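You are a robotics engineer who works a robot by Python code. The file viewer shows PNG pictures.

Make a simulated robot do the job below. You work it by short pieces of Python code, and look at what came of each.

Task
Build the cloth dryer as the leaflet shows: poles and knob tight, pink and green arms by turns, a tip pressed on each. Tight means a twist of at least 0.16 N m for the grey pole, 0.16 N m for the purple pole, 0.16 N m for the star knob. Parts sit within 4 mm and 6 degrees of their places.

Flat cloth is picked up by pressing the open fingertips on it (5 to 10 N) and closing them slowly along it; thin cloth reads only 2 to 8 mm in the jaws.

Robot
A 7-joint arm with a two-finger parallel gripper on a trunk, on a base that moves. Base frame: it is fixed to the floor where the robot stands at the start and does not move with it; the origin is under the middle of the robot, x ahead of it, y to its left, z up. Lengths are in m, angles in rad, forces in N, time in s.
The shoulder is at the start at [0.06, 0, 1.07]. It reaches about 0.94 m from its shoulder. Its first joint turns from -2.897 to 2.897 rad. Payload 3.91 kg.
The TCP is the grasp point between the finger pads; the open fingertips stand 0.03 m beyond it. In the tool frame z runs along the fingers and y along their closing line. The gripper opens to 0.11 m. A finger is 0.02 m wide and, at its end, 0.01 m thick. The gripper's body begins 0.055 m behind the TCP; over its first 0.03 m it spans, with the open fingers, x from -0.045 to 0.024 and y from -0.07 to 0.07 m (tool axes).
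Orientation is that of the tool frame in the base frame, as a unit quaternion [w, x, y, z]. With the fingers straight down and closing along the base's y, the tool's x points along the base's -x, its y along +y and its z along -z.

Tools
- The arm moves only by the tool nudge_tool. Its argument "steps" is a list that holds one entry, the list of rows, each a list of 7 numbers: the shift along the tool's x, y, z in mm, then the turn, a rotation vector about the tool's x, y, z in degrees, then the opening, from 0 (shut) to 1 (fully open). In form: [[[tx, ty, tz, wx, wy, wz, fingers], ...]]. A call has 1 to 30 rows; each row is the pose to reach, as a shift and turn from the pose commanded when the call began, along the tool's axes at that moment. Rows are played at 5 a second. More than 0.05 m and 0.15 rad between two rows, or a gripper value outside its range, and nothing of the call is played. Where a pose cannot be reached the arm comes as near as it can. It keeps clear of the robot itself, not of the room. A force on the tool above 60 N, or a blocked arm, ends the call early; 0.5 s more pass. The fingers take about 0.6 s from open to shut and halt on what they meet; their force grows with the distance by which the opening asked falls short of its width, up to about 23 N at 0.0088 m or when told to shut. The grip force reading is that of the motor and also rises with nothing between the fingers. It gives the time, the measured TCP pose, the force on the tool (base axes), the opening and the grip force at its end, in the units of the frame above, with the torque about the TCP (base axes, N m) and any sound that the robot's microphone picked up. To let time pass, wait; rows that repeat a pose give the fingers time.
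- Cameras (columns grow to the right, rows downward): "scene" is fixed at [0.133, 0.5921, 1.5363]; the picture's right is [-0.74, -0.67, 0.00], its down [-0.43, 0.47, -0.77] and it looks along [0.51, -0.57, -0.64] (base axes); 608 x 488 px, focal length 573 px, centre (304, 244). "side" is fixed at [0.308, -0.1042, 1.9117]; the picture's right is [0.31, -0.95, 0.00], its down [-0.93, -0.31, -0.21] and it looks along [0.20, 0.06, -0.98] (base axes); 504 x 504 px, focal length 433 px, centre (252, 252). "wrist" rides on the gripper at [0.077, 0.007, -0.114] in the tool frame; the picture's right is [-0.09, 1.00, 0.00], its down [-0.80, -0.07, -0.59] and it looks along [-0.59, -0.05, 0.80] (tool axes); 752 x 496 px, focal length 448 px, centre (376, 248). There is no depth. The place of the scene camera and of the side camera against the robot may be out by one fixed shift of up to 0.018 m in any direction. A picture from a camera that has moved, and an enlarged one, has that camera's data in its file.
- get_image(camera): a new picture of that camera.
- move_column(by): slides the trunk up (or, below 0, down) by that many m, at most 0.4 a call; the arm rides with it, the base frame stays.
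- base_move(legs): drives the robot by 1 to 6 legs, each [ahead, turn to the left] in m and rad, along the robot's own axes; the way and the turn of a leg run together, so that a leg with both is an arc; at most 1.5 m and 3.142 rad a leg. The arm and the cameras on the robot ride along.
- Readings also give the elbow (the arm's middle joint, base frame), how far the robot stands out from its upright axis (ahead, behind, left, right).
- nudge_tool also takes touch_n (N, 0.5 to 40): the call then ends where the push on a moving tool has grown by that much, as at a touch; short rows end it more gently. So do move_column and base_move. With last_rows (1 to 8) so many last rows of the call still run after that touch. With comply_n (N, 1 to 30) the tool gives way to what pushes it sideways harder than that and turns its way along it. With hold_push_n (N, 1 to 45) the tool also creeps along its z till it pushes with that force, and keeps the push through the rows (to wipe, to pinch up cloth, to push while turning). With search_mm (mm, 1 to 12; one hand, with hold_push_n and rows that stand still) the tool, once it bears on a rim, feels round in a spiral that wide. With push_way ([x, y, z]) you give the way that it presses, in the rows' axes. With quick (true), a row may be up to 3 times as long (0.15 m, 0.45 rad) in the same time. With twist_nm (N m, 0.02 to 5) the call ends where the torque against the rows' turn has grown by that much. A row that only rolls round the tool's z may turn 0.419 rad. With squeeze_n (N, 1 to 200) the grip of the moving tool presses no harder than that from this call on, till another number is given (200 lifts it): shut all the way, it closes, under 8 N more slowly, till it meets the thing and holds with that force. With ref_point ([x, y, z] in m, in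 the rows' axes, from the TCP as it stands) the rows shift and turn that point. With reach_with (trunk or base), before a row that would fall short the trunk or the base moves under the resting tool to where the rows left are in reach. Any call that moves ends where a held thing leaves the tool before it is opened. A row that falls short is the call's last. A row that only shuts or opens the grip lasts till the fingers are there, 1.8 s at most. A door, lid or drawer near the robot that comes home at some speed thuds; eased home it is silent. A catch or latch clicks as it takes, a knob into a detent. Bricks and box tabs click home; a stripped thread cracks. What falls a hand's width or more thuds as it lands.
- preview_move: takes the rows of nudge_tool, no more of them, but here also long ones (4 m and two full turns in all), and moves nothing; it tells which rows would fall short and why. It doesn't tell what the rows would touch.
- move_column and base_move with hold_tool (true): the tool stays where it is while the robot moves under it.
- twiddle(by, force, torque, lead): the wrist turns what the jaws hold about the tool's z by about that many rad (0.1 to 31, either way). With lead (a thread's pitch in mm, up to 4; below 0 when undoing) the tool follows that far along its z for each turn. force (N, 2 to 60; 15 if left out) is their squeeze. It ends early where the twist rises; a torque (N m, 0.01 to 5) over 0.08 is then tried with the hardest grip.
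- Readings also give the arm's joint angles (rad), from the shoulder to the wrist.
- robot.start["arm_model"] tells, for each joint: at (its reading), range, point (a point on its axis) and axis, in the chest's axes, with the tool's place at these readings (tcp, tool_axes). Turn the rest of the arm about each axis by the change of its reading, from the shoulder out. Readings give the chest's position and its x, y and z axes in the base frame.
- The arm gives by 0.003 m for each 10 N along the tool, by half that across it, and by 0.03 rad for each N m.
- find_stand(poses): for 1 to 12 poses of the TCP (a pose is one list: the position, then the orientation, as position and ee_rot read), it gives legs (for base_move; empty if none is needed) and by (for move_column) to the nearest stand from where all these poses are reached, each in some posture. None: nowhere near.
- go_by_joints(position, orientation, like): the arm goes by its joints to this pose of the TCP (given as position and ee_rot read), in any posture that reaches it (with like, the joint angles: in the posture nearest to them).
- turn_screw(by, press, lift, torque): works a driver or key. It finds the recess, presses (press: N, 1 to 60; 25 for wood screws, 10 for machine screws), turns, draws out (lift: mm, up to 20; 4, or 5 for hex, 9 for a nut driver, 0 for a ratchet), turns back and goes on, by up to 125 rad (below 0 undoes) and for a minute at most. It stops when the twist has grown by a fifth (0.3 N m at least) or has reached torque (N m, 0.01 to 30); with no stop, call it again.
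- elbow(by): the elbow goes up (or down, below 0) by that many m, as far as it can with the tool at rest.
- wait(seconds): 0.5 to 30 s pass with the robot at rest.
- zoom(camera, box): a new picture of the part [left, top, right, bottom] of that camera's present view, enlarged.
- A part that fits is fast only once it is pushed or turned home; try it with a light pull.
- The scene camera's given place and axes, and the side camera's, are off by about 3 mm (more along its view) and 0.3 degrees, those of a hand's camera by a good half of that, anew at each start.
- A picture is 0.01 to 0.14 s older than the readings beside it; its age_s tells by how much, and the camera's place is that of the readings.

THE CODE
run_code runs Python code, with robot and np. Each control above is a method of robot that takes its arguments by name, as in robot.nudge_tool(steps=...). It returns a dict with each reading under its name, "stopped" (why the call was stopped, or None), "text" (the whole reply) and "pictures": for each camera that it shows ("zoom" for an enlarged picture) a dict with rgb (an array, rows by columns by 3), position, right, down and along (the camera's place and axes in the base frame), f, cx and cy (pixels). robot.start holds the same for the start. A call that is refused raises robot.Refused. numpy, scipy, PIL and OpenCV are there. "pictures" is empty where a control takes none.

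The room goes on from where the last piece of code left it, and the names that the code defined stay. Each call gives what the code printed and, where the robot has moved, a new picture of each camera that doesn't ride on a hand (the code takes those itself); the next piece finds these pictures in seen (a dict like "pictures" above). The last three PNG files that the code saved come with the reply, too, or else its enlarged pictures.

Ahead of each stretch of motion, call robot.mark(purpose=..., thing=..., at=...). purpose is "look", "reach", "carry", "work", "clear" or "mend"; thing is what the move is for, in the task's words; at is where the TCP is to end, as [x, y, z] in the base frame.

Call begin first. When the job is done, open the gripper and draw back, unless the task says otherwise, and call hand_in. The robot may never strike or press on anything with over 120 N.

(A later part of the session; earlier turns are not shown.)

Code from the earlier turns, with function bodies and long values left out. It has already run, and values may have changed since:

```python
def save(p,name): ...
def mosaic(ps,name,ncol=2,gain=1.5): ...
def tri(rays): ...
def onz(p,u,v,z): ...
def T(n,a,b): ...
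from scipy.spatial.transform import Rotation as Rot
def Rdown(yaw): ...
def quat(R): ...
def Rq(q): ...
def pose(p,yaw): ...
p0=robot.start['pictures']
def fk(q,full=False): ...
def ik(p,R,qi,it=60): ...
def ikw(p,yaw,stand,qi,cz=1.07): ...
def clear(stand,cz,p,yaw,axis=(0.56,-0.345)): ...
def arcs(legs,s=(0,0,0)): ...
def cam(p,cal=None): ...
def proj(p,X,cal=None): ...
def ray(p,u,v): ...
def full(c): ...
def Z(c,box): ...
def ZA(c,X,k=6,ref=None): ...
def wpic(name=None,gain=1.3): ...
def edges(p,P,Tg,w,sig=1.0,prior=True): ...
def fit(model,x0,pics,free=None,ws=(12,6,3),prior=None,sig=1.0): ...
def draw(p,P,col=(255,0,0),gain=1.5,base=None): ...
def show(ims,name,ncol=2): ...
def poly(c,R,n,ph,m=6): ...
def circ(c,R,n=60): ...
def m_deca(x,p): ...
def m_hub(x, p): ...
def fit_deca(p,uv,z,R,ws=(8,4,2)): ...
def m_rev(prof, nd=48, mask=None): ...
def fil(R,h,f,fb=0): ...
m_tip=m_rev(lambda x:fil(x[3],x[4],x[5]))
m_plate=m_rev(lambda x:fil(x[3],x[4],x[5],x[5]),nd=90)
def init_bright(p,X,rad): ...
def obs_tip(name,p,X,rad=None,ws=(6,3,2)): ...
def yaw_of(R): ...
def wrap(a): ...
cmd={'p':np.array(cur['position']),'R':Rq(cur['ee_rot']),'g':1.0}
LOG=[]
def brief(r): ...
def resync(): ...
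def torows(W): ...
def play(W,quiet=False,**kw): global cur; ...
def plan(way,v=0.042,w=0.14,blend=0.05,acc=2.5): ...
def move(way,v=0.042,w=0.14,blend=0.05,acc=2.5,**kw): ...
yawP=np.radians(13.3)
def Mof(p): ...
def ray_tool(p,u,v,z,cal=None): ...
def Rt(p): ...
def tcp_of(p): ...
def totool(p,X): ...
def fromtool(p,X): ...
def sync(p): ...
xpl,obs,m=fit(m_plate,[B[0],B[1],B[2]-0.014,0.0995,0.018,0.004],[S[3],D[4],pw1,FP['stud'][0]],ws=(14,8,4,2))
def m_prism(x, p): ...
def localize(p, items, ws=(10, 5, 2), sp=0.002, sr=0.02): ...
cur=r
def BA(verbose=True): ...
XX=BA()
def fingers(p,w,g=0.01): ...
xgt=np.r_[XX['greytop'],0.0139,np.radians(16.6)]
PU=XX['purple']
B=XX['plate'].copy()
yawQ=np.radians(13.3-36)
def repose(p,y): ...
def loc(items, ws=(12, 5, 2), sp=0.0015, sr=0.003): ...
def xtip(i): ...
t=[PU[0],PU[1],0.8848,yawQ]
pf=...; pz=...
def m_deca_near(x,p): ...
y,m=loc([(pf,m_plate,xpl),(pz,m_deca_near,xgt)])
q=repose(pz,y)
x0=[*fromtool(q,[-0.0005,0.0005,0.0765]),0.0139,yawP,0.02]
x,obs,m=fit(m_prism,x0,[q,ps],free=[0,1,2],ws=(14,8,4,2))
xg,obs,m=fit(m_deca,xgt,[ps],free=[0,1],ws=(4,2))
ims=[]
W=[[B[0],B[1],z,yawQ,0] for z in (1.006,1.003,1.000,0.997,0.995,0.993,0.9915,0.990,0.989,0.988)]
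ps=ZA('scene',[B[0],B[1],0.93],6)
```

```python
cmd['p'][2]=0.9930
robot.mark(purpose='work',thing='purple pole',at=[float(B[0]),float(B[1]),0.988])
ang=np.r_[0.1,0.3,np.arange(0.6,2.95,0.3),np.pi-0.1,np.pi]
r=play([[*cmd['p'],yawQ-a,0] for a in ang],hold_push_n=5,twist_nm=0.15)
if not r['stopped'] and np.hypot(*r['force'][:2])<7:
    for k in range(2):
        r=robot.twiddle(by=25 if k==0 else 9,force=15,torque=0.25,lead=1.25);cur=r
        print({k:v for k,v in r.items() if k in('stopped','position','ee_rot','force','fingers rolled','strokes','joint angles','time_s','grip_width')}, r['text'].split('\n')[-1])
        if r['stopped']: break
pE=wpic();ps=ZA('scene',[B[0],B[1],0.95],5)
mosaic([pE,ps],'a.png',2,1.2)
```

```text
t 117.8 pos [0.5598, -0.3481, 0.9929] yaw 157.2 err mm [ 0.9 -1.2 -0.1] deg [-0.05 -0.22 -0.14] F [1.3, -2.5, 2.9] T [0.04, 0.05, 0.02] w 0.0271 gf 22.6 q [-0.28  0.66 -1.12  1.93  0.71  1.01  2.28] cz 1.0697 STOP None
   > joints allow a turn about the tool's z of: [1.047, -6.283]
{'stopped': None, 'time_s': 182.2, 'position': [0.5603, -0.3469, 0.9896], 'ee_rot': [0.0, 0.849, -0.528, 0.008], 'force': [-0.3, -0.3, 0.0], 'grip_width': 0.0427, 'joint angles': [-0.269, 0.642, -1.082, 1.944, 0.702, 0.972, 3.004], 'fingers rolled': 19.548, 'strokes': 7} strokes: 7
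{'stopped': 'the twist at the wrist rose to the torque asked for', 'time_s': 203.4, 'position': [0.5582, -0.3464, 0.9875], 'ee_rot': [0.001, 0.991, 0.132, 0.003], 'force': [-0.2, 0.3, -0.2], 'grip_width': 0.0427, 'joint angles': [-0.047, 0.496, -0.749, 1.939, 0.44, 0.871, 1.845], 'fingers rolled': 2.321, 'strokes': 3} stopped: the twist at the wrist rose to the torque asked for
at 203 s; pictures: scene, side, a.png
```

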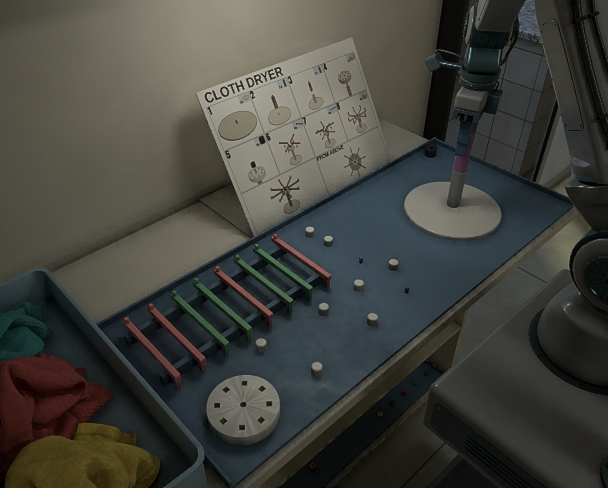

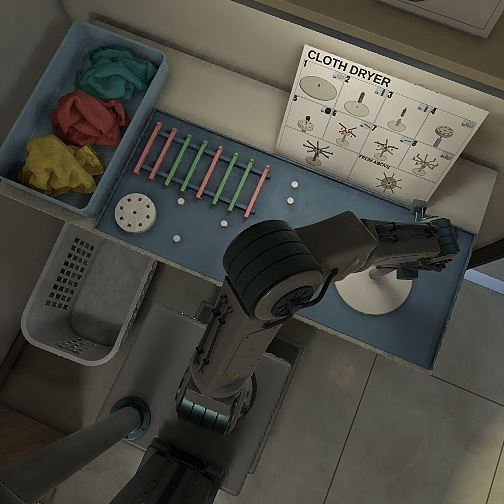

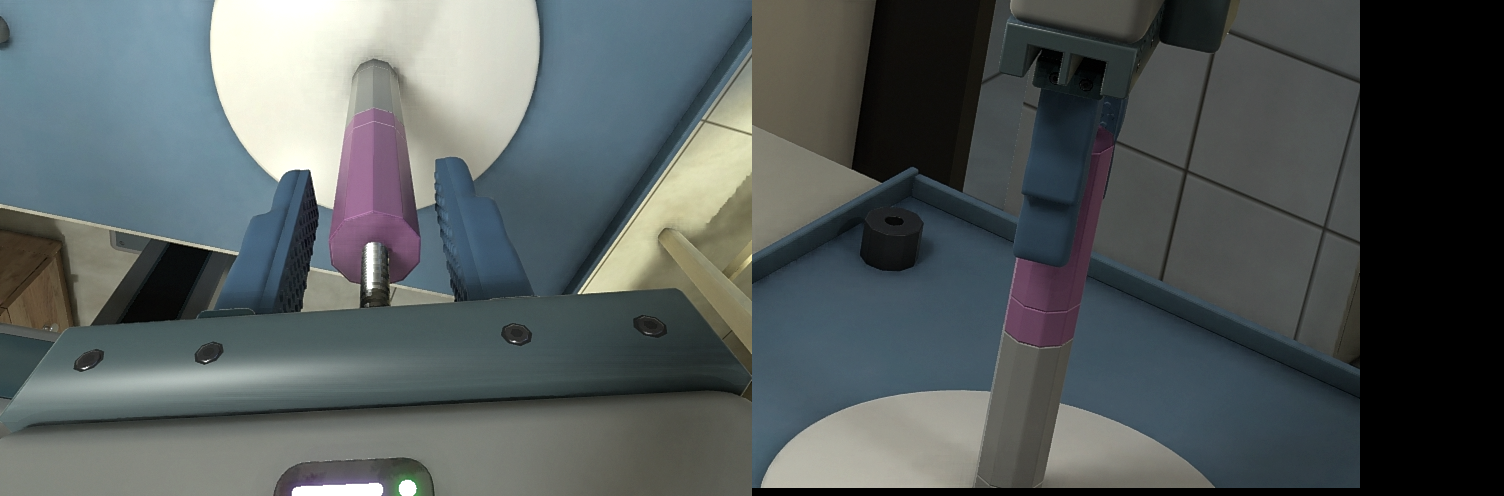

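```python
def tilt(p): return np.degrees(Rot.from_matrix(Rt(p)@Rdown(yaw_of(Rt(p))).T).as_rotvec())
pz=ZA('wrist',[B[0],B[1],0.997],2,pE);best=None
for ph in np.arange(6)*np.pi/30:
    x,obs,m=fit(m_deca,[*fromtool(pz,[0,0,-0.009])[:2],0.997,0.0139,ph],[pz],free=[0,1,4],ws=(14,6,3))
    if best is None or m<best[1]: best=(x,m)
ph=best[0][4];print(best)
xpt=np.r_[B[:2],0.9968,0.0139,ph]
y,m=loc([(pE,m_plate,xpl),(pz,m_deca,xpt)],ws=(16,8,4,2));q=repose(pE,y);print(y*1000,m,tcp_of(q),tilt(q),tilt(pE),np.degrees(yaw_of(Rt(q))))
cmd['p']=tcp_of(q);cmd['R']=Rt(q);cmd['yaw']=yaw_of(Rt(q));cmd['g']=0.388
H=XX['hub'];yawH=np.radians(-6)
robot.mark(purpose='reach',thing='hub',at=[float(H[0]),float(H[1]),0.8415])
move([(*cmd['p'][:2],1.10,cmd['yaw']+0.1,0.5),(H[0]+0.01,H[1]-0.12,1.02,yawH-0.35,1),(H[0],H[1],0.94,yawH,1),(H[0],H[1],0.882)],v=0.046,w=0.148,blend=0.035,acc=2)
pf=wpic();pz=ZA('wrist',H,1.6,pf)
xh=np.r_[H,0.0522,np.radians(44),0.0373,0.0086,0.0046]
x,obs,m=fit(m_hub,xh,[pz],free=[0,1,2,4],ws=(14,6,3));print(x,m,totool(pz,x[:3]),tcp_of(pz)-cmd['p'],tilt(pz))
show([draw(pz,m_hub(x,pz)[0],gain=1),pf['rgb']],'a.png')
```

```text
(array([ 0.5594, -0.348 ,  0.997 ,  0.0139,  0.2074]), 0.7167138285390405)
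[-1.2416  0.7793 -1.3919 -1.1606  0.0071 -0.4215] 0.16047213392460105 [ 0.5594 -0.3466  0.987 ] [-0.1192 -0.203   0.0002] [-0.0526 -0.2034  0.0002] -164.81674399518806
t 208.9 pos [0.5241, 0.2851, 0.88] yaw -6.0 err mm [-0.3  0.6 -2. ] deg [-0.13 -0.22  0.04] F [0.5, -0.1, -0.3] T [0.01, 0.01, 0.02] w 0.1072 gf 0.1 q [-0.92  0.64 -0.01  1.9   0.    0.6   0.92] cz 1.0698 STOP None
   > joints allow a turn about the tool's z of: [2.967, -4.887]
[0.5282 0.2814 0.8257 0.0522 0.7451 0.0373 0.0086 0.0046] 1.3273610504155025 [-0.0035 -0.004   0.0547] [ 0.0006  0.0014 -0.0016] [-0.093  -0.1665  0.0001]
at 209 s; pictures: scene, side, a.png
```

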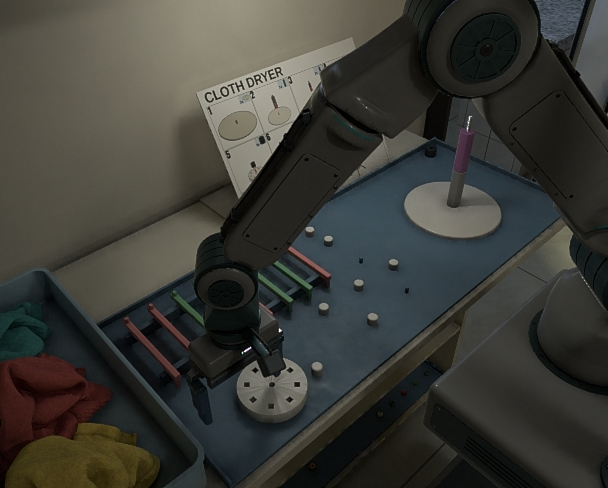

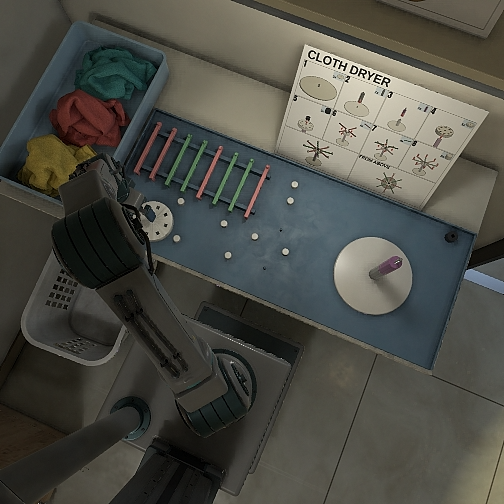

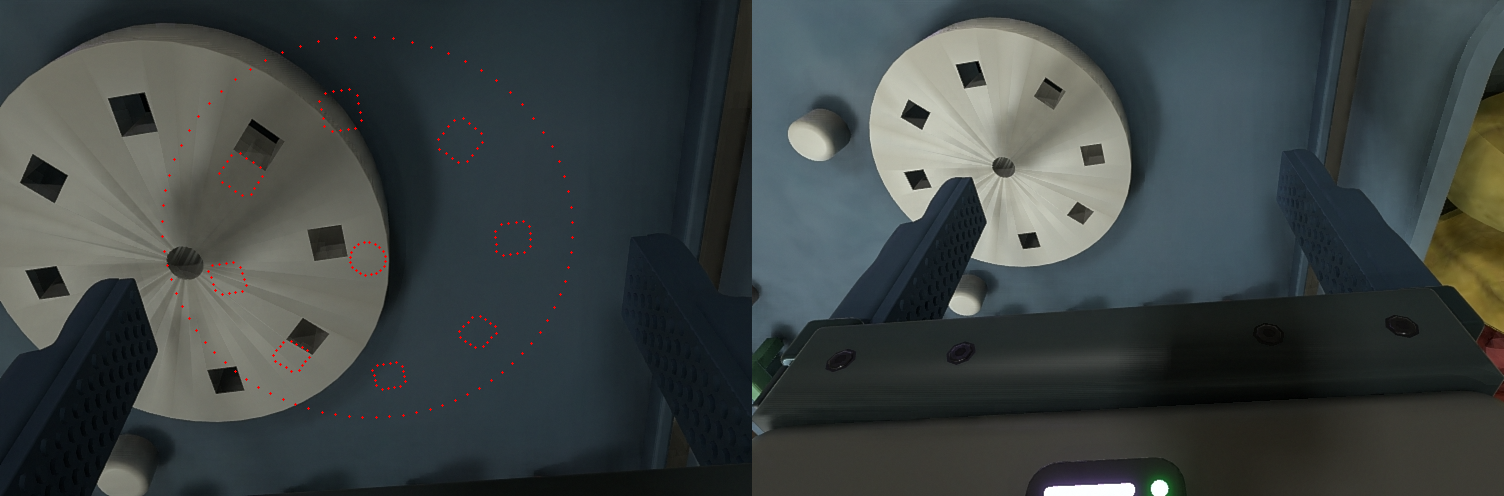

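```python
print(cur['text']);print([ (np.round(l[0]['p'],3),l[4]) for l in LOG[-3:]])
def fit_hub(p,c,free=(0,1,4),ws=(14,6,3),phs=None):
    best=None
    for ph in (np.radians(np.arange(0,45,5)) if phs is None else phs):
        x,obs,m=fit(m_hub,np.r_[c,0.0522,ph,0.0373,0.0086,0.0046],[p],free=free,ws=ws)
        P,Tg,_=m_hub(x,p);e,n,ok,b=edges(p,P,Tg,2);sc=(b*ok)[100:].sum()
        if best is None or sc>best[2]: best=(x,m,sc)
    return best[:2]
c=onz(pf,1004-752,167,H[2]);pz=ZA('wrist',c,1.6,pf)
xh,m=fit_hub(pz,c);print(xh,np.degrees(xh[4])%45,m,totool(pz,xh[:3]))
ps=ZA('scene',c,4)
x2,m=fit_hub(ps,xh[:3],phs=[xh[4]]);print(x2,np.degrees(x2[4])%45,m)
a=p0['side']['rgb'];b=seen['side']['rgb']
show([draw(pz,m_hub(xh,pz)[0],gain=1),draw(ps,m_hub(x2,ps)[0],gain=1.3),draw(pf,np.vstack([m_tip(xtip(i),pf)[0] for i in (6,7)]),gain=1.3),Z('scene',[100,220,380,445])['rgb']*1],'a.png')
```

```text
time_s: 208.9
position: [0.5241, 0.2851, 0.88]
ee_rot: [0.002, 0.052, 0.999, -0.001]
force: [0.5, -0.1, -0.3]
torque: [0.01, 0.01, 0.02]
grip_width: 0.1072
grip_force: 0.1
joint angles: [-0.925, 0.637, -0.009, 1.902, 0.003, 0.602, 0.918]
elbow: [0.3657, 0.1187, 1.3514]
joints allow a turn about the tool's z of: [2.967, -4.887]
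trunk travel left (down, up): [-0.515, 0.095]
robot x, y, heading: [0.1285, -0.0644, -0.101]
stands out: [0.414, 0.252, 0.455, 0.258]
chest position: [0.1314, -0.0628, 1.0698]
chest axes: [[0.995, -0.1002, -0.0001], [0.1002, 0.995, -0.0003], [0.0001, 0.0003, 1.0]]
[(array([ 0.559, -0.347,  0.993]), "stopped in row 7: the force on the tool changed by as much as was asked; the commanded pose now lies on the row's line, as far along as the tool got"), (array([ 0.559, -0.347,  0.993]), None), (array([0.524, 0.284, 0.882]), None)]
[0.5192 0.2358 0.8285 0.0522 0.7456 0.0373 0.0086 0.0046] 42.72098939199472 0.9659417995968459 [ 0.0007 -0.0504  0.0519]
[0.5181 0.2323 0.8285 0.0522 0.7394 0.0373 0.0086 0.0046] 42.36695320383536 0.37626575804927176
at 209 s; pictures: a.png
```

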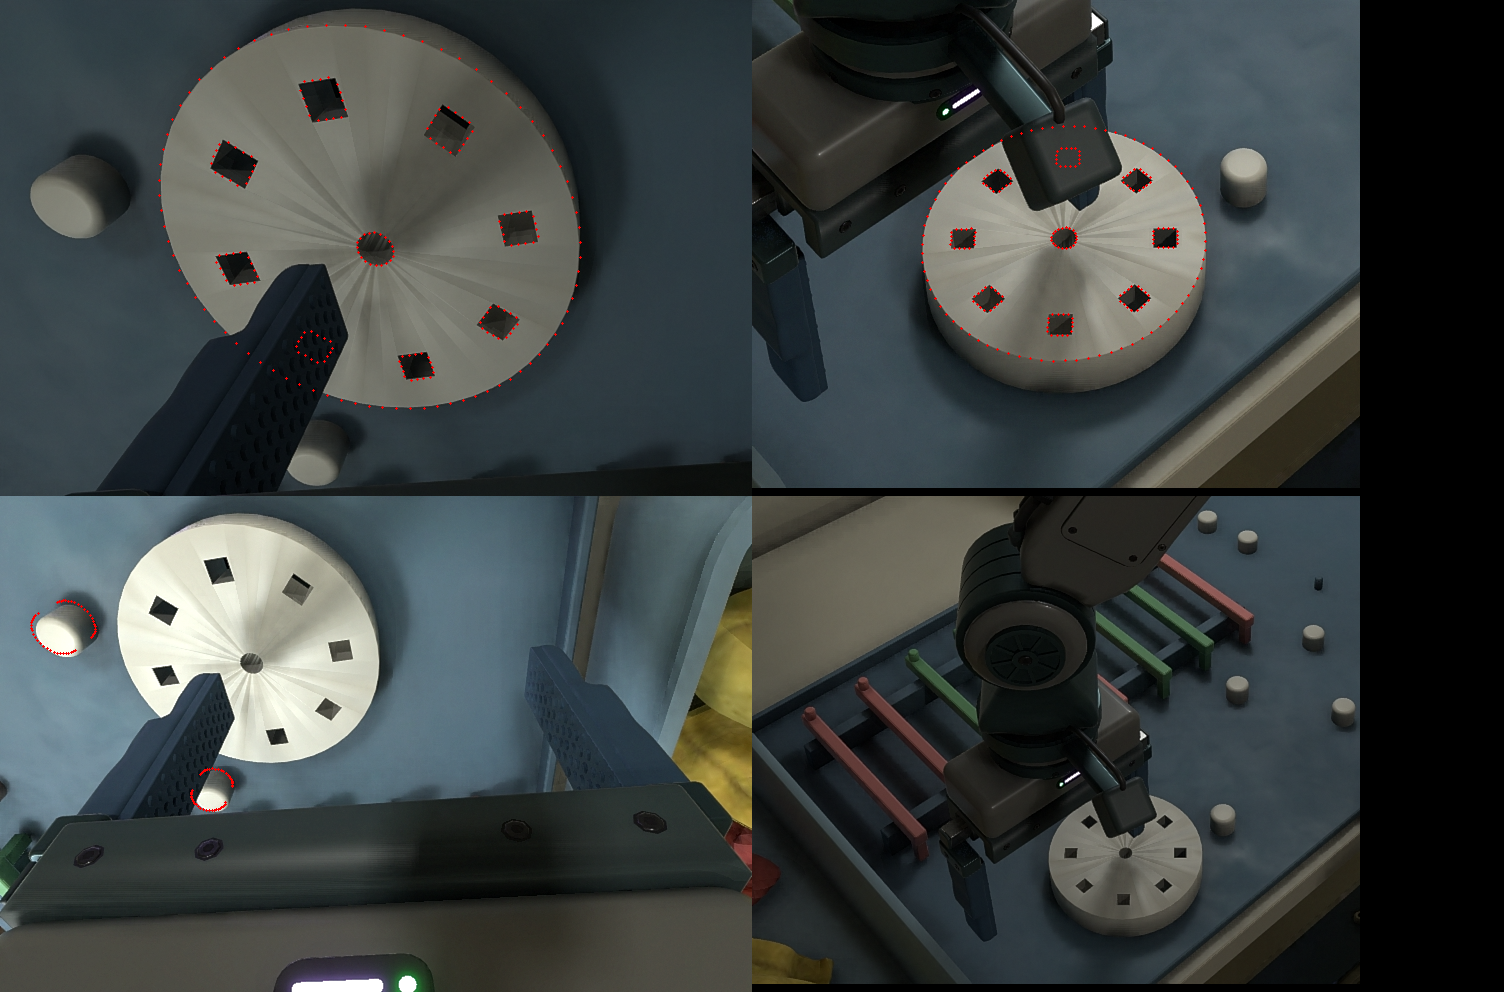

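```python
H=x2[:3].copy();xh=x2.copy()
its=[(pz,m_hub,xh)]+[(ZA('wrist',XX['tip%d'%i],3,pf),m_tip,xtip(i)) for i in (7,)]
y,m=loc(its,ws=(20,10,4,2));q=repose(pf,y);print(y*1000,m,'true-cmd',tcp_of(q)-cmd['p'],tilt(q),np.degrees(yaw_of(Rt(q))))
cmd['p']=tcp_of(q)
yawH=np.radians(17)
robot.mark(purpose='reach',thing='hub',at=[float(H[0]),float(H[1]),0.8415])
W=plan([(H[0],H[1],0.868,yawH,1)],v=0.025,w=0.12);W[:2,4]=0.9;print(len(W))
play(W)
pf=wpic();pz=ZA('wrist',H,1.2,pf)
y,m=loc([(pz,m_hub,xh)],ws=(16,8,4,2));q=repose(pz,y);print(y*1000,m,'true-cmd',tcp_of(q)-cmd['p'],tilt(q),'hub in tool',totool(q,H))
show([draw(q,m_hub(xh,q)[0],gain=1),pf['rgb']],'a.png')
```

```text
[ -2.1546  -4.7377   1.6625  28.7089 -16.4439   1.0469] 0.8025607732069626 true-cmd [-0.0016 -0.0034  0.    ] [ 1.5527 -1.1078 -0.0136] -5.875019224675772
6
t 210.3 pos [0.5204, 0.2362, 0.8675] yaw 17.0 err mm [ 2.3  3.9 -0.5] deg [ 0.16 -0.32  0.02] F [0.0, -0.6, -0.6] T [-0.01, 0.01, -0.01] w 0.1099 gf 0.1 q [-0.78  0.6   0.09  2.04 -0.11  0.5   0.55] cz 1.0698 STOP None
   > joints allow a turn about the tool's z of: [3.491, -4.363]
[-1.4507 -1.1512  0.7329 -0.1392  0.0656 -0.7962] 0.5532952394239841 true-cmd [-0.      0.003   0.0001] [-0.0302 -0.3378  0.0004] hub in tool [ 0.0011 -0.0027  0.0395]
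at 210 s; pictures: scene, side, a.png
```

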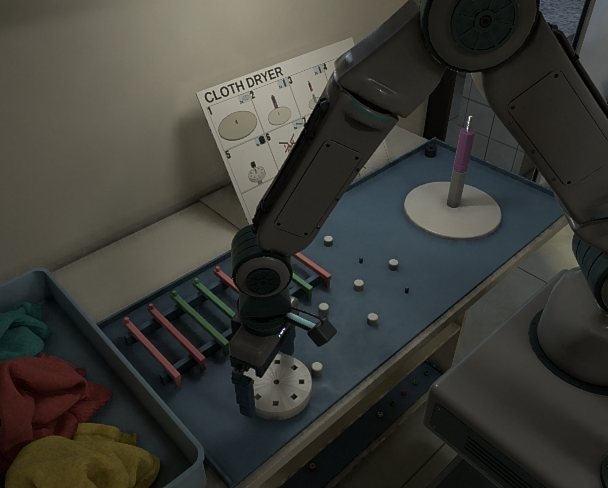

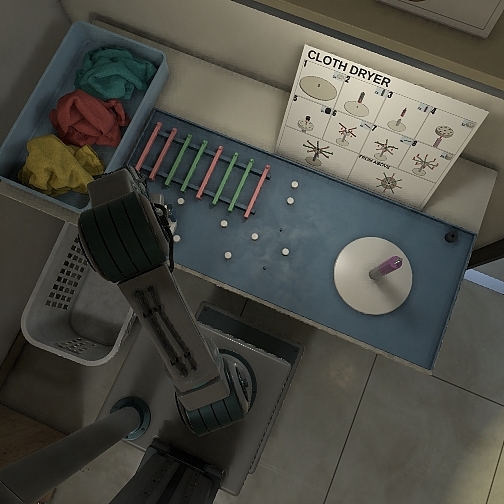

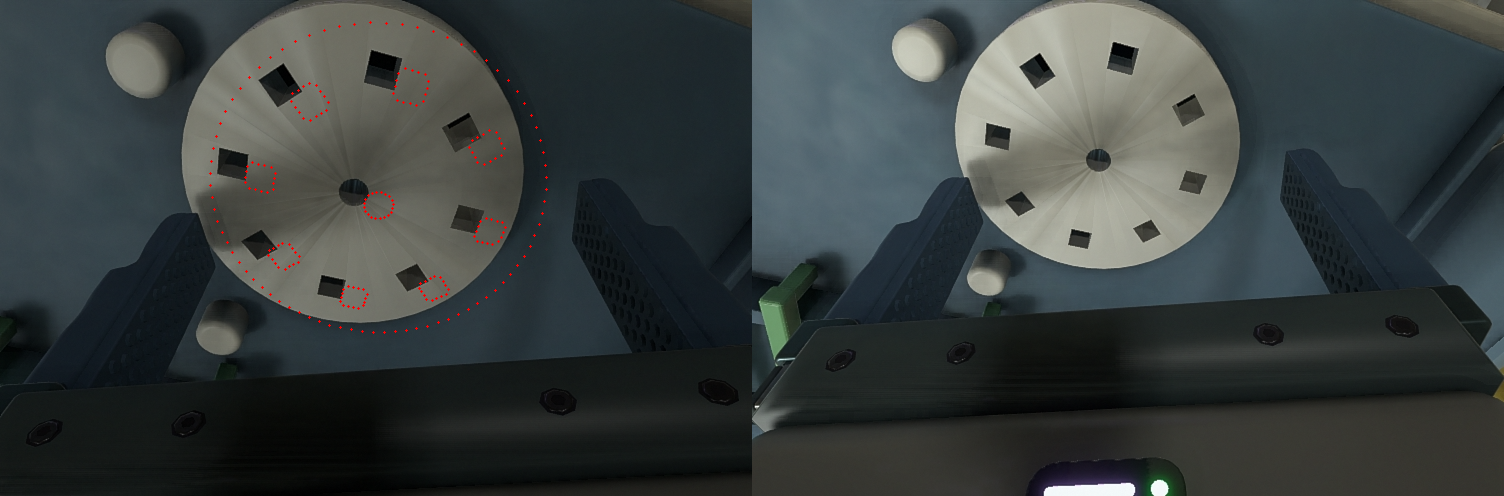

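```python
def m_nearhub(x,p):
    P,Tg,v=m_hub(x,p);return P,Tg,v
for k in range(2):
    pf=wpic();c=onz(pf,1098-752,160,H[2]);pz=ZA('wrist',c,1.3,pf)
    x,m=fit_hub(pz,c,free=(0,1,2,4),phs=np.radians([39,42,45]));print(x,np.degrees(x[4])%45,m,totool(pz,x[:3]))
    ps=ZA('scene',c,4);x2,m=fit_hub(ps,np.r_[x[:2],H[2]],phs=[x[4]]);print('scene',x2,np.degrees(x2[4])%45,m)
    if k==0: cur=robot.wait(seconds=1.0);brief(cur)
show([draw(pz,m_hub(x,pz)[0],gain=1),draw(ps,m_hub(x2,ps)[0],gain=1.3)],'a.png')
```

```text
[0.5169 0.2249 0.8277 0.0522 0.7421 0.0373 0.0086 0.0046] 42.521118965344364 0.18792410059071724 [ 0.0062 -0.0101  0.0396]
scene [0.5167 0.2245 0.8285 0.0522 0.738  0.0373 0.0086 0.0046] 42.2862739549273 0.42025879169191893
t 211.3 pos [0.5204, 0.2363, 0.8676] yaw 16.9 err mm [ 2.3  4.  -0.4] deg [ 0.05 -0.34 -0.09] F [-2.0, -1.3, -0.1] T [0.04, -0.03, -0.03] w 0.1099 gf 0.1 q [-0.78  0.6   0.09  2.04 -0.11  0.5   0.55] cz 1.0698 STOP None
   > mean force: [0.18, 0.09, 0.09]
[0.5171 0.2238 0.8285 0.0522 0.7383 0.0373 0.0086 0.0046] 42.3039217787282 0.20264196796576334 [ 0.0062 -0.0099  0.0398]
scene [0.5167 0.2245 0.8285 0.0522 0.7383 0.0373 0.0086 0.0046] 42.302761474857796 0.4252549333400383
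at 211 s; pictures: scene, side, a.png
```

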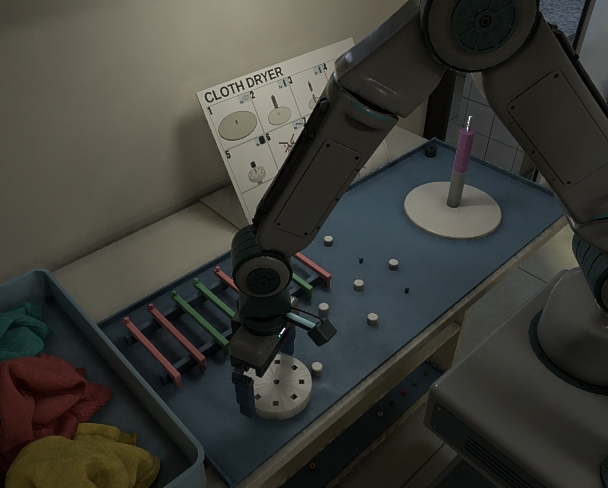

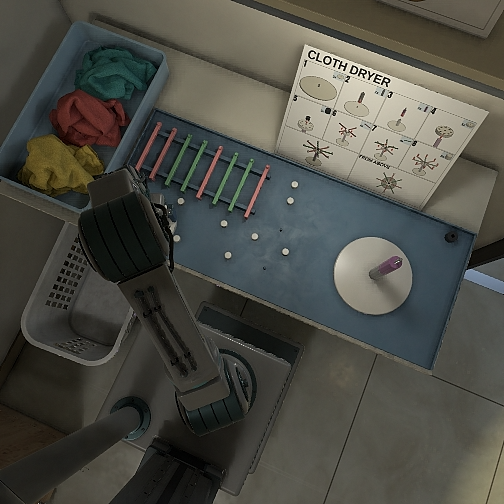

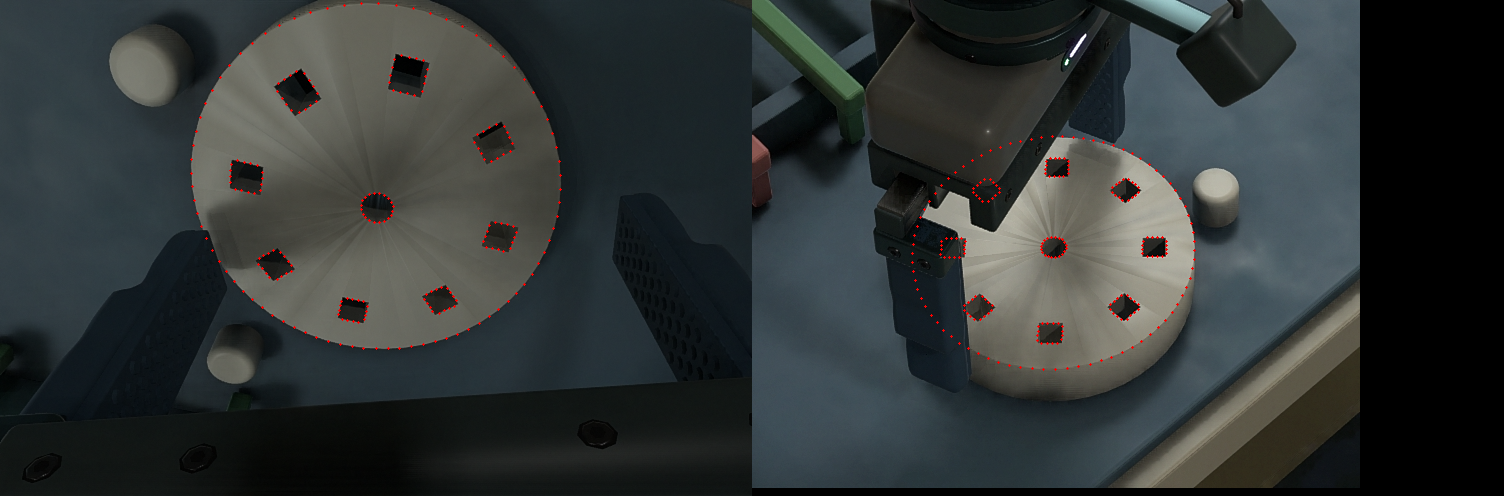

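```python
H=np.r_[x2[:2],H[2]];xh=x2.copy()
cmd['p']=H-Rt(pz)@totool(pz,x[:3]);cmd['R']=Rot.from_rotvec(np.radians([0,-0.25,0])).as_matrix()@cmd['R'];print(cmd['p'])
W=[[*(cmd['p'][:2]+(H[:2]-cmd['p'][:2])*f),z,yawH,1] for f,z in ((0.4,0.867),(0.85,0.8655),(1,0.864),(1,0.861),(1,0.856),(1,0.851),(1,0.846),(1,0.843),(1,0.8415))]
r=play(W,touch_n=6)
pf=wpic();pz=ZA('wrist',H,1.2,pf)
y,m=loc([(pz,m_hub,xh)],ws=(16,8,4,2));q=repose(pz,y);print(y*1000,m,'true-cmd',tcp_of(q)-cmd['p'],tilt(q),'hub in tool',totool(q,H))
show([draw(q,m_hub(xh,q)[0],gain=1),pf['rgb']],'a.png')
```

```text
[0.5196 0.2358 0.8683]
t 213.5 pos [0.5166, 0.2235, 0.8407] yaw 16.8 err mm [-0.1 -1.  -0.8] deg [-0.37  0.18 -0.2 ] F [-0.5, 0.5, 0.6] T [0.01, 0.0, -0.01] w 0.1099 gf 0.1 q [-0.77  0.65  0.08  2.07 -0.12  0.43  0.55] cz 1.0698 STOP None
   > joints allow a turn about the tool's z of: [3.491, -4.363]
[ 0.7748  0.4866  0.9636  1.7429 -3.0145 -2.8011] 0.1483583274573248 true-cmd [-0.0005  0.      0.0005] [-0.3315 -0.1392  0.0001] hub in tool [-0.0004 -0.0001  0.0135]
at 213 s; pictures: scene, side, a.png
```

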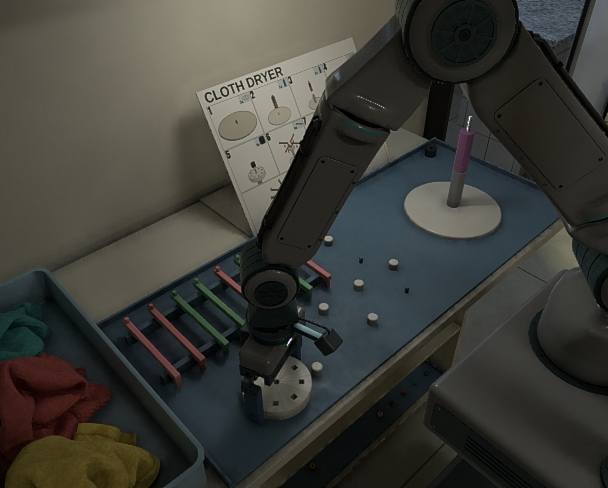

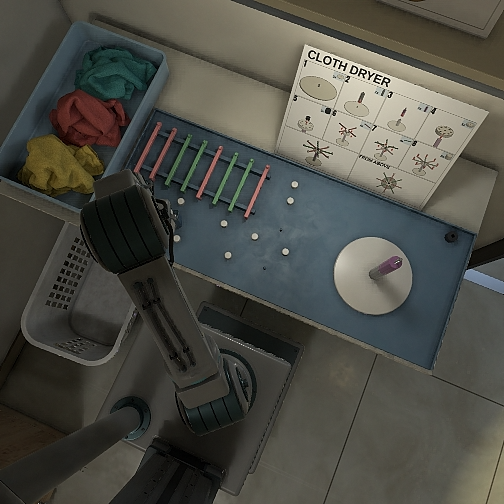

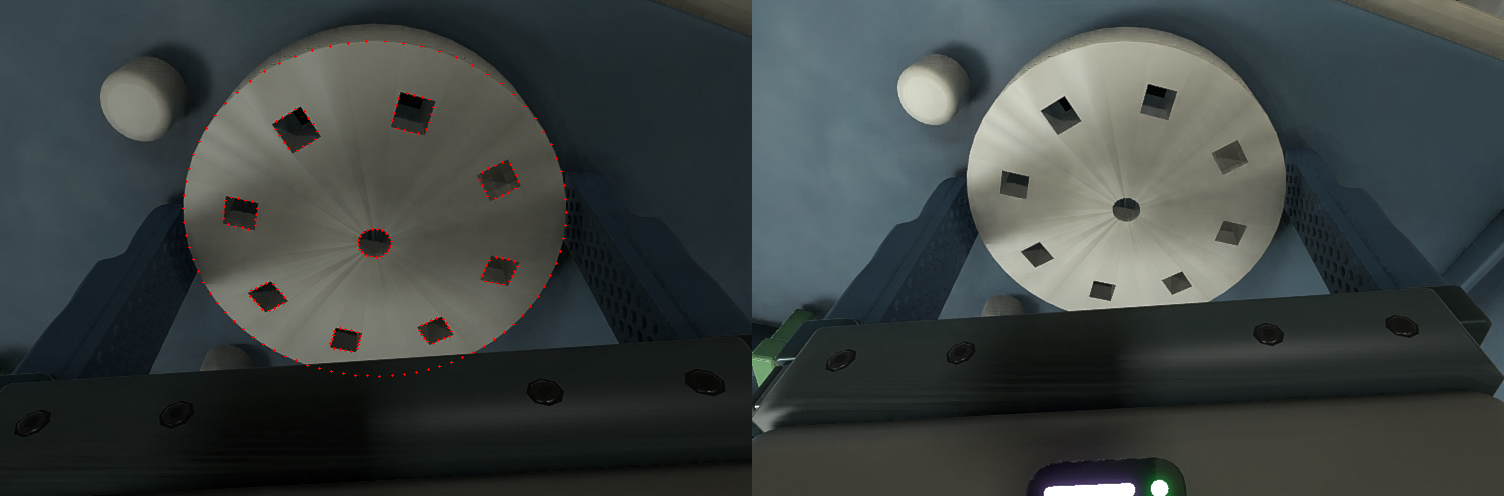

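```python
cmd['p']=cmd['p']+[-0.0005,0,0.0005]
t=[H[0],H[1],0.842,yawH]
play([t+[0.8],t+[0.0],t+[0.0],t+[0.0]])
if cur['grip_width']>0.1:
    robot.mark(purpose='carry',thing='hub',at=[float(B[0]),float(B[1]),1.031])
    move([(H[0],H[1],0.92,yawH,0),(0.54,-0.08,1.09),(B[0],B[1],1.09),(B[0],B[1],1.069)],blend=0.06)
    pf=wpic();ps=ZA('scene',[B[0],B[1],1.03],6)
    mosaic([pf,ps],'a.png',2,1.3)
```

```text
t 214.6 pos [0.516, 0.2232, 0.841] yaw 16.7 err mm [-0.7 -1.3 -1. ] deg [-0.37  0.18 -0.32] F [-0.3, -1.1, 1.4] T [-0.05, -0.07, -0.01] w 0.0997 gf 23.2 q [-0.77  0.65  0.08  2.06 -0.12  0.44  0.55] cz 1.0698 STOP None
   > mean force: [-0.32, 0.19, 0.4]
   > joints allow a turn about the tool's z of: [3.491, -4.363]
at 215 s; pictures: scene, side
```

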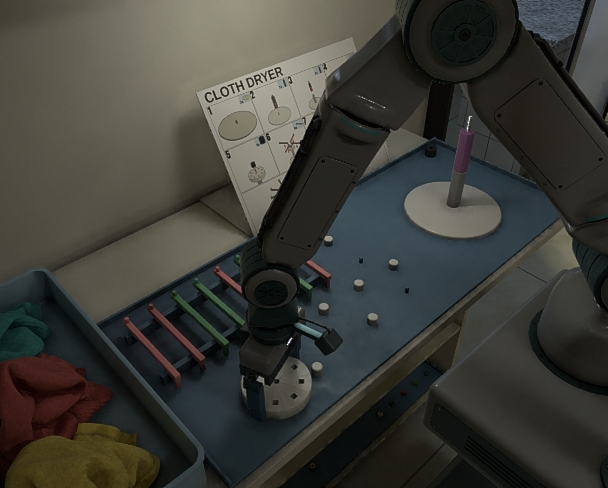

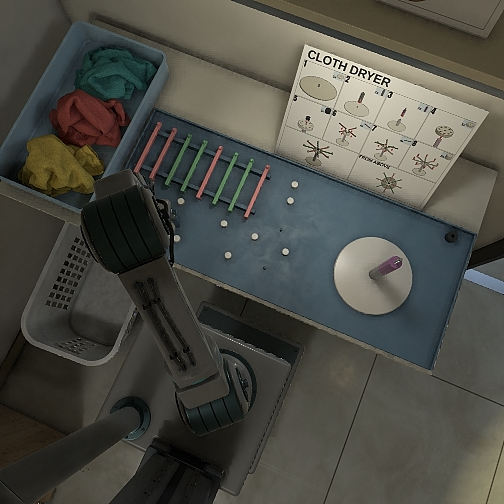

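```python
robot.mark(purpose='carry',thing='hub',at=[float(B[0]),float(B[1]),1.031])
move([(H[0],H[1],0.92,yawH,0),(0.54,-0.08,1.09),(B[0],B[1],1.09),(B[0],B[1],1.069)],blend=0.06)
pf=wpic();ps=ZA('scene',[B[0],B[1],1.03],6)
mosaic([pf,ps],'a.png',2,1.3)
```

```text
t 219.0 pos [0.5589, -0.346, 1.0683] yaw 16.9 err mm [-0.   0.9 -0.7] deg [-0.05  0.34 -0.09] F [0.0, 0.3, -1.6] T [0.0, -0.04, 0.0] w 0.0997 gf 23.4 q [ 0.25  0.3  -0.36  1.83  0.12  1.03 -1.04] cz 1.0698 STOP None
   > joints allow a turn about the tool's z of: [4.887, -2.094]
at 219 s; pictures: scene, side, a.png
```

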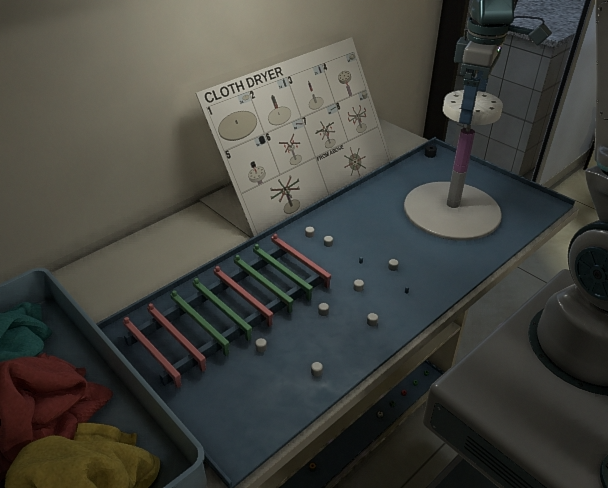

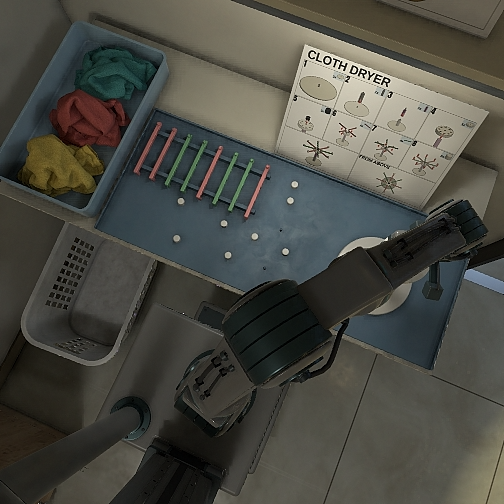

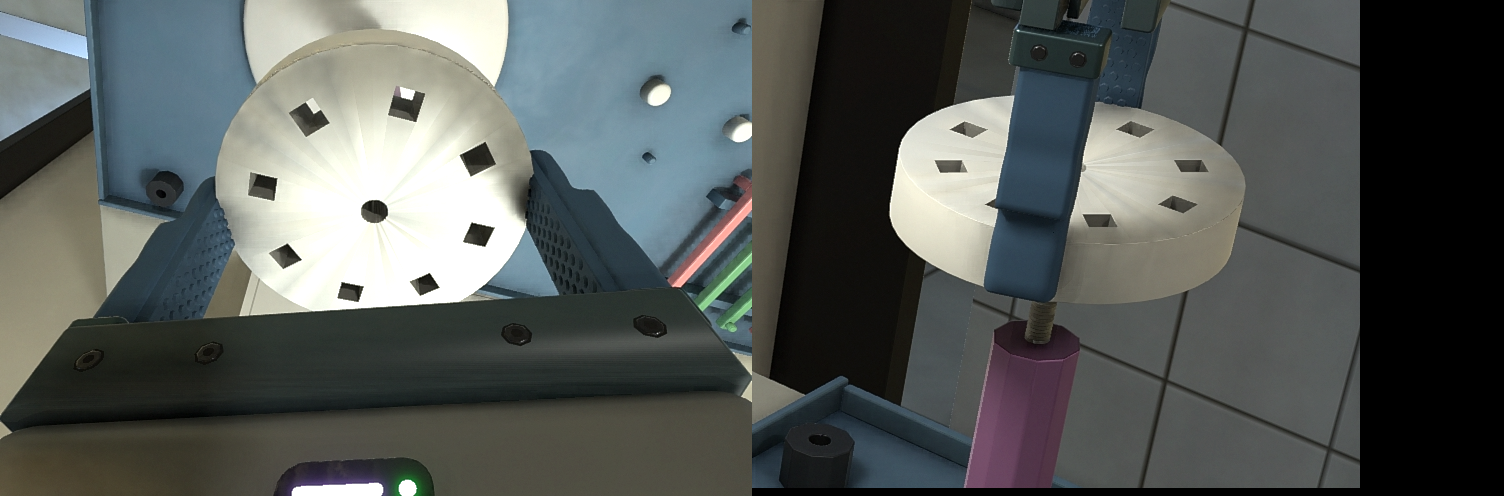

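```python
def masked(model,fn):
    def mo(x,p):
        P,Tg,v=model(x,p);return P,Tg,v&fn(P,p)
    return mo
xk=np.r_[XX['knob'],0.014,0]
pl=Z('wrist',[220,0,540,210])
its=[(pl,masked(m_plate,lambda P,p:proj(pf,P)[:,1]<70),xpl),(ZA('wrist',XX['tip2'],4,pf),m_tip,xtip(2)),(ZA('wrist',XX['knob'],4,pf),m_deca,xk)]
y,m=loc(its);q=repose(pf,y);print(y*1000,m,'true-cmd',tcp_of(q)-cmd['p'],tilt(q))
pz=repose(ZA('wrist',fromtool(pf,[0,0,0.0135]),1.3,pf),y)
x0=xh.copy();x0[:3]=fromtool(q,[0,0,0.0135])
x,obs,m=fit(m_hub,x0,[pz],free=[0,1,2,4]);print('wrist',x[:3]-B,m,totool(q,x[:3]))
x2,obs,m=fit(m_hub,x,[pz,ps],free=[0,1,2,4]);print('both',x2[:3]-B,m)
x3,obs,m=fit(m_hub,x,[ps],free=[0,1,4]);print('scene',x3[:3]-B,m)
x4,obs,m=fit(m_deca,xpt,[ps],free=[0,1],ws=(4,2));print('scene pole',x4[:3]-B,m)
show([draw(pz,m_hub(x,pz)[0],gain=1),draw(ps,np.vstack([m_hub(x,ps)[0],m_deca(xpt,ps)[0]]),gain=1)]+[draw(repose(p,y),mo(xx,repose(p,y))[0],gain=1.2) for p,mo,xx in its[::2]],'a.png')
```

```text
[-1.6236 -1.9011 -1.0104  2.7842 -6.0552 -2.3499] 0.429534965730553 true-cmd [-0.001  -0.0008 -0.0005] [ 0.0981 -0.1475 -0.0001]
wrist [ 0.     -0.0005  0.2373] 0.2706519232519211 [-0.0011 -0.0001  0.0135]
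both [-0.0002 -0.0006  0.2379] 0.7556116874873071
scene [ 0.0014 -0.0025  0.2373] 0.6568990820153771
scene pole [0.0001 0.0001 0.179 ] 0.3031947159001662
at 219 s; pictures: a.png
```

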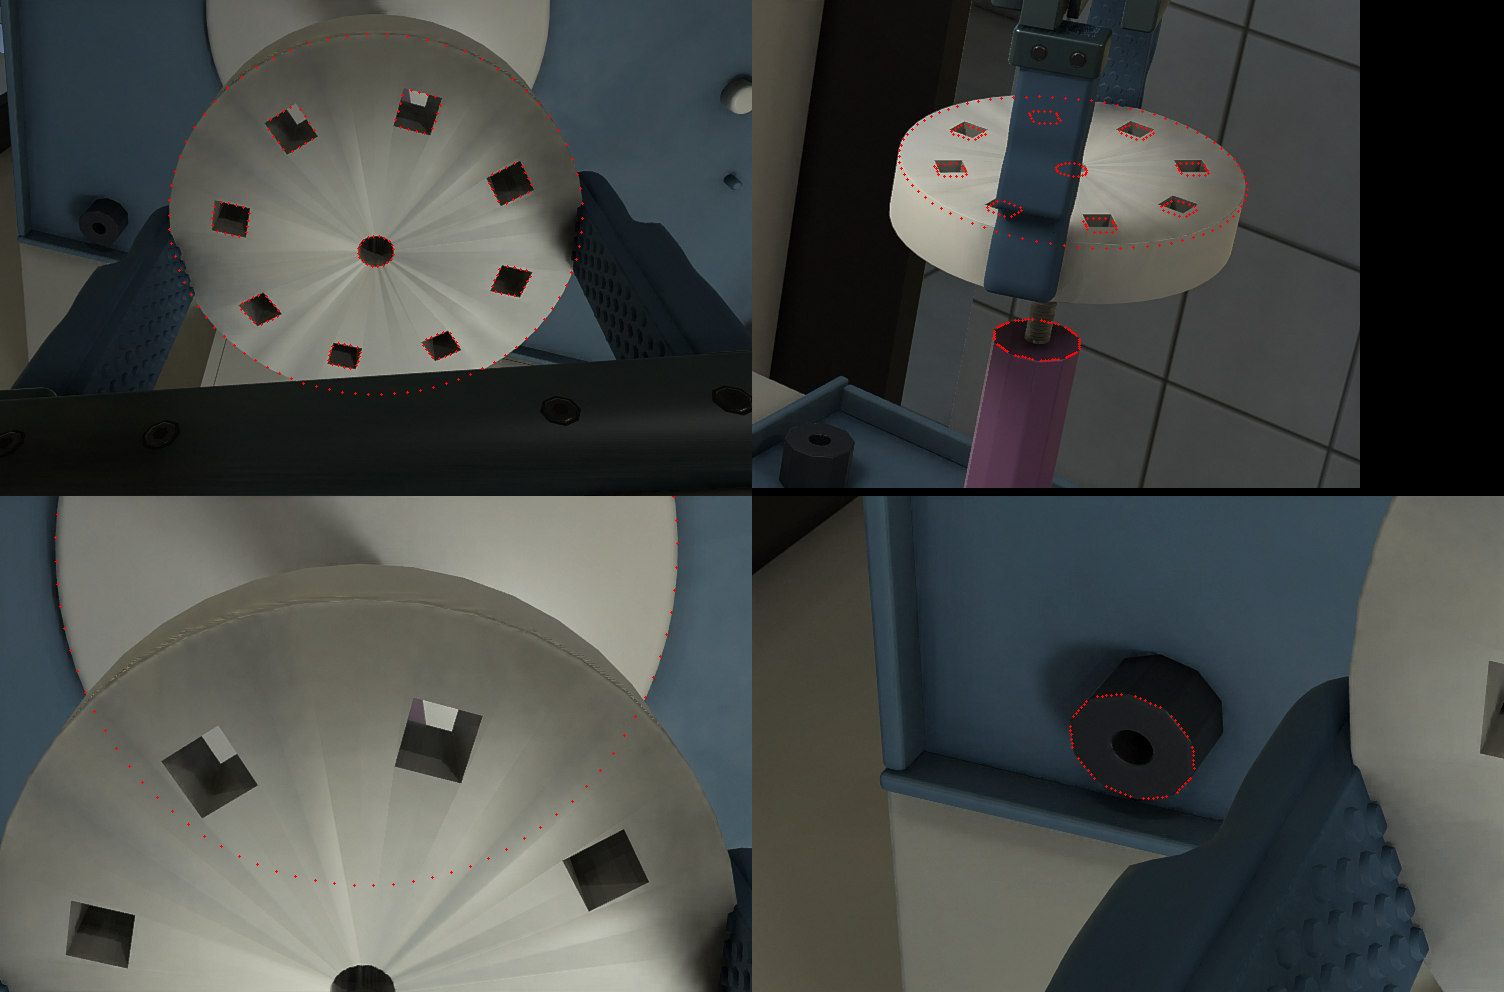

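```python
cmd['p']=cmd['p']+[-0.001,-0.0008,0]
tx,ty=cmd['p'][0]+0.0000,cmd['p'][1]+0.0006
W=[[tx,ty,z,yawH,0] for z in (1.066,1.063,1.060,1.056,1.051,1.046,1.041,1.036,1.033,1.031,1.0295,1.028,1.0265)]
r=play(W,touch_n=4)
pf=wpic();ps=ZA('scene',[B[0],B[1],1.01],6);mosaic([pf,ps],'a.png',2,1.1)
```

```text
t 222.2 pos [0.5594, -0.3464, 1.0285] yaw 16.9 err mm [1.5 0.7 2. ] deg [-0.05  0.34 -0.09] F [0.6, 1.0, 0.7] T [0.02, 0.02, -0.02] w 0.0997 gf 22.5 q [ 0.26  0.35 -0.34  1.89  0.14  0.93 -1.06] cz 1.0698 STOP stopped in row 13: the force on the tool changed by as much as was asked; the commanded pose now lies on the row's line, as far along as the tool got
   > joints allow a turn about the tool's z of: [4.887, -2.094]
   > stopped in row 13: the force on the tool changed by as much as was asked; the commanded pose now lies on the row's line, as far along as the tool got
at 222 s; pictures: scene, side, a.png
```

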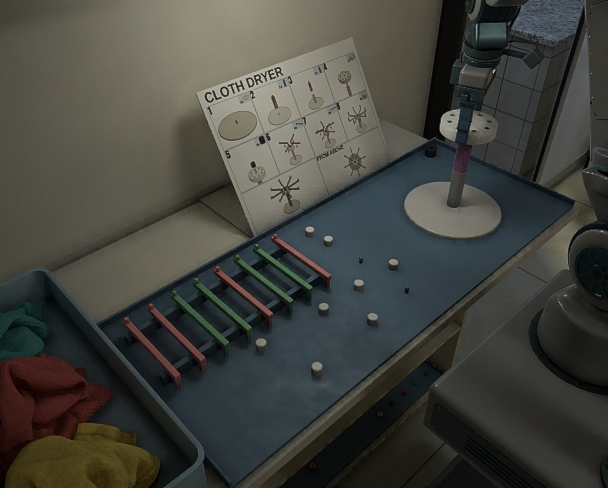

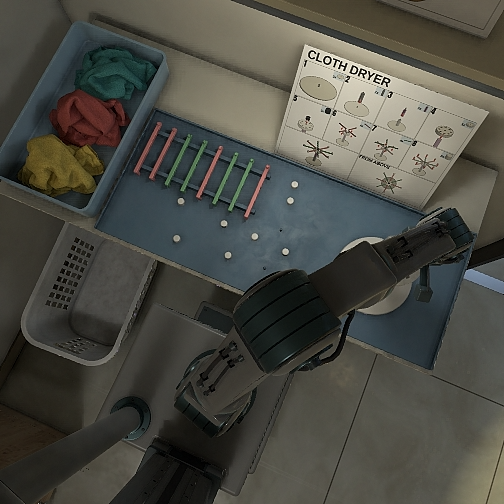

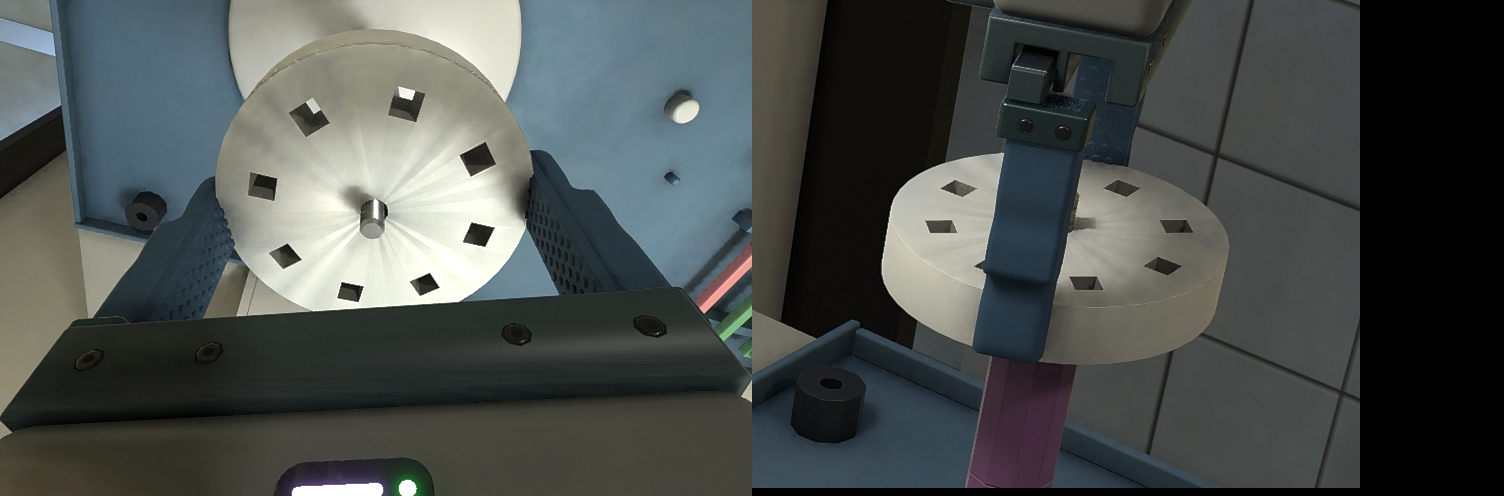

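```python
pl=Z('wrist',[210,0,540,217])
its=[(pl,masked(m_plate,lambda P,p:proj(pf,P)[:,1]<75),xpl),(ZA('wrist',XX['tip2'],4,pf),m_tip,xtip(2)),(ZA('wrist',XX['knob'],4,pf),m_deca,xk)]
y,m=loc(its);q=repose(pf,y);print(y*1000,m,'true',tcp_of(q),tilt(q))
x0=xh.copy();x0[:3]=[B[0],B[1],1.016]
x3,obs,m=fit(m_hub,x0,[ps,repose(ZA('wrist',x0[:3],1.3,pf),y)],free=[0,1,2,4]);print('hub',x3,np.degrees(x3[4]),m)
stand=(0.1314,-0.063,-0.1003);K=XX['knob']
def armpts(p,yaw,qi,cz=1.07):
    qq,e=ikw(p,yaw,stand,qi,cz);x,R,pts,axs=fk(qq,True)
    Wd=pts@Rot.from_euler('z',stand[2]).as_matrix().T+np.array([stand[0],stand[1],cz]);return qq,e,Wd
def hubdist(Wd):
    seg=np.vstack([np.linspace(Wd[i],Wd[i+1],40) for i in (1,2,3,4)])
    rr=np.maximum(np.linalg.norm(seg[:,:2]-B[:2],axis=1)-0.052,0);return np.min(np.hypot(rr,np.maximum(seg[:,2]-1.02,0)))
for q3 in (-0.8,-0.4,0,0.4):
    qi=np.array(cur['joint angles']);qi[2]=q3
    qq,e,Wd=armpts([K[0],K[1],0.842],0,qi);print(np.round(qq,2),e,Wd[3],round(hubdist(Wd),3))
cmd['p'][2]=1.0285
W=plan([(*cmd['p'][:2],1.10,yawH,1),(K[0]-0.03,K[1]+0.03,1.07,0,0.45),(K[0],K[1],0.95),(K[0],K[1],0.842)])
print(len(W),robot.preview_move(steps=[torows(W)])['text'])
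pd=ZA('side',K,6);psk=ZA('scene',K,6);mosaic([psk,Z('scene',[380,0,608,183])],'a.png',2,1.5)
```

```text
[-1.8333 -0.5939 -0.6722  3.5105 -5.9641 -1.3584] 0.43613112702714174 true [ 0.5581 -0.3469  1.0289] [ 0.0879 -0.1731 -0.0001]
hub [ 0.5589 -0.3469  1.0163  0.0522  0.7378  0.0373  0.0086  0.0046] 42.274924685638716 0.950088965858646
[ 0.4   1.21 -0.48  0.91  0.5   1.11 -0.92] 1.7213785580710342e-06 [ 0.5044 -0.262   1.172 ] 0.104
[ 0.45  1.19 -0.36  0.91  0.37  1.09 -0.87] 7.51893015933988e-07 [ 0.496  -0.2723  1.1774] 0.106
[ 0.51  1.18 -0.21  0.91  0.22  1.07 -0.8 ] 9.332405919128047e-07 [ 0.4856 -0.2848  1.1818] 0.109
[ 0.57  1.17 -0.08  0.91  0.08  1.06 -0.74] 2.2865170078304363e-07 [ 0.4756 -0.2969  1.1839] 0.11
14 every row is in reach
at 222 s; pictures: scene, side, a.png
```

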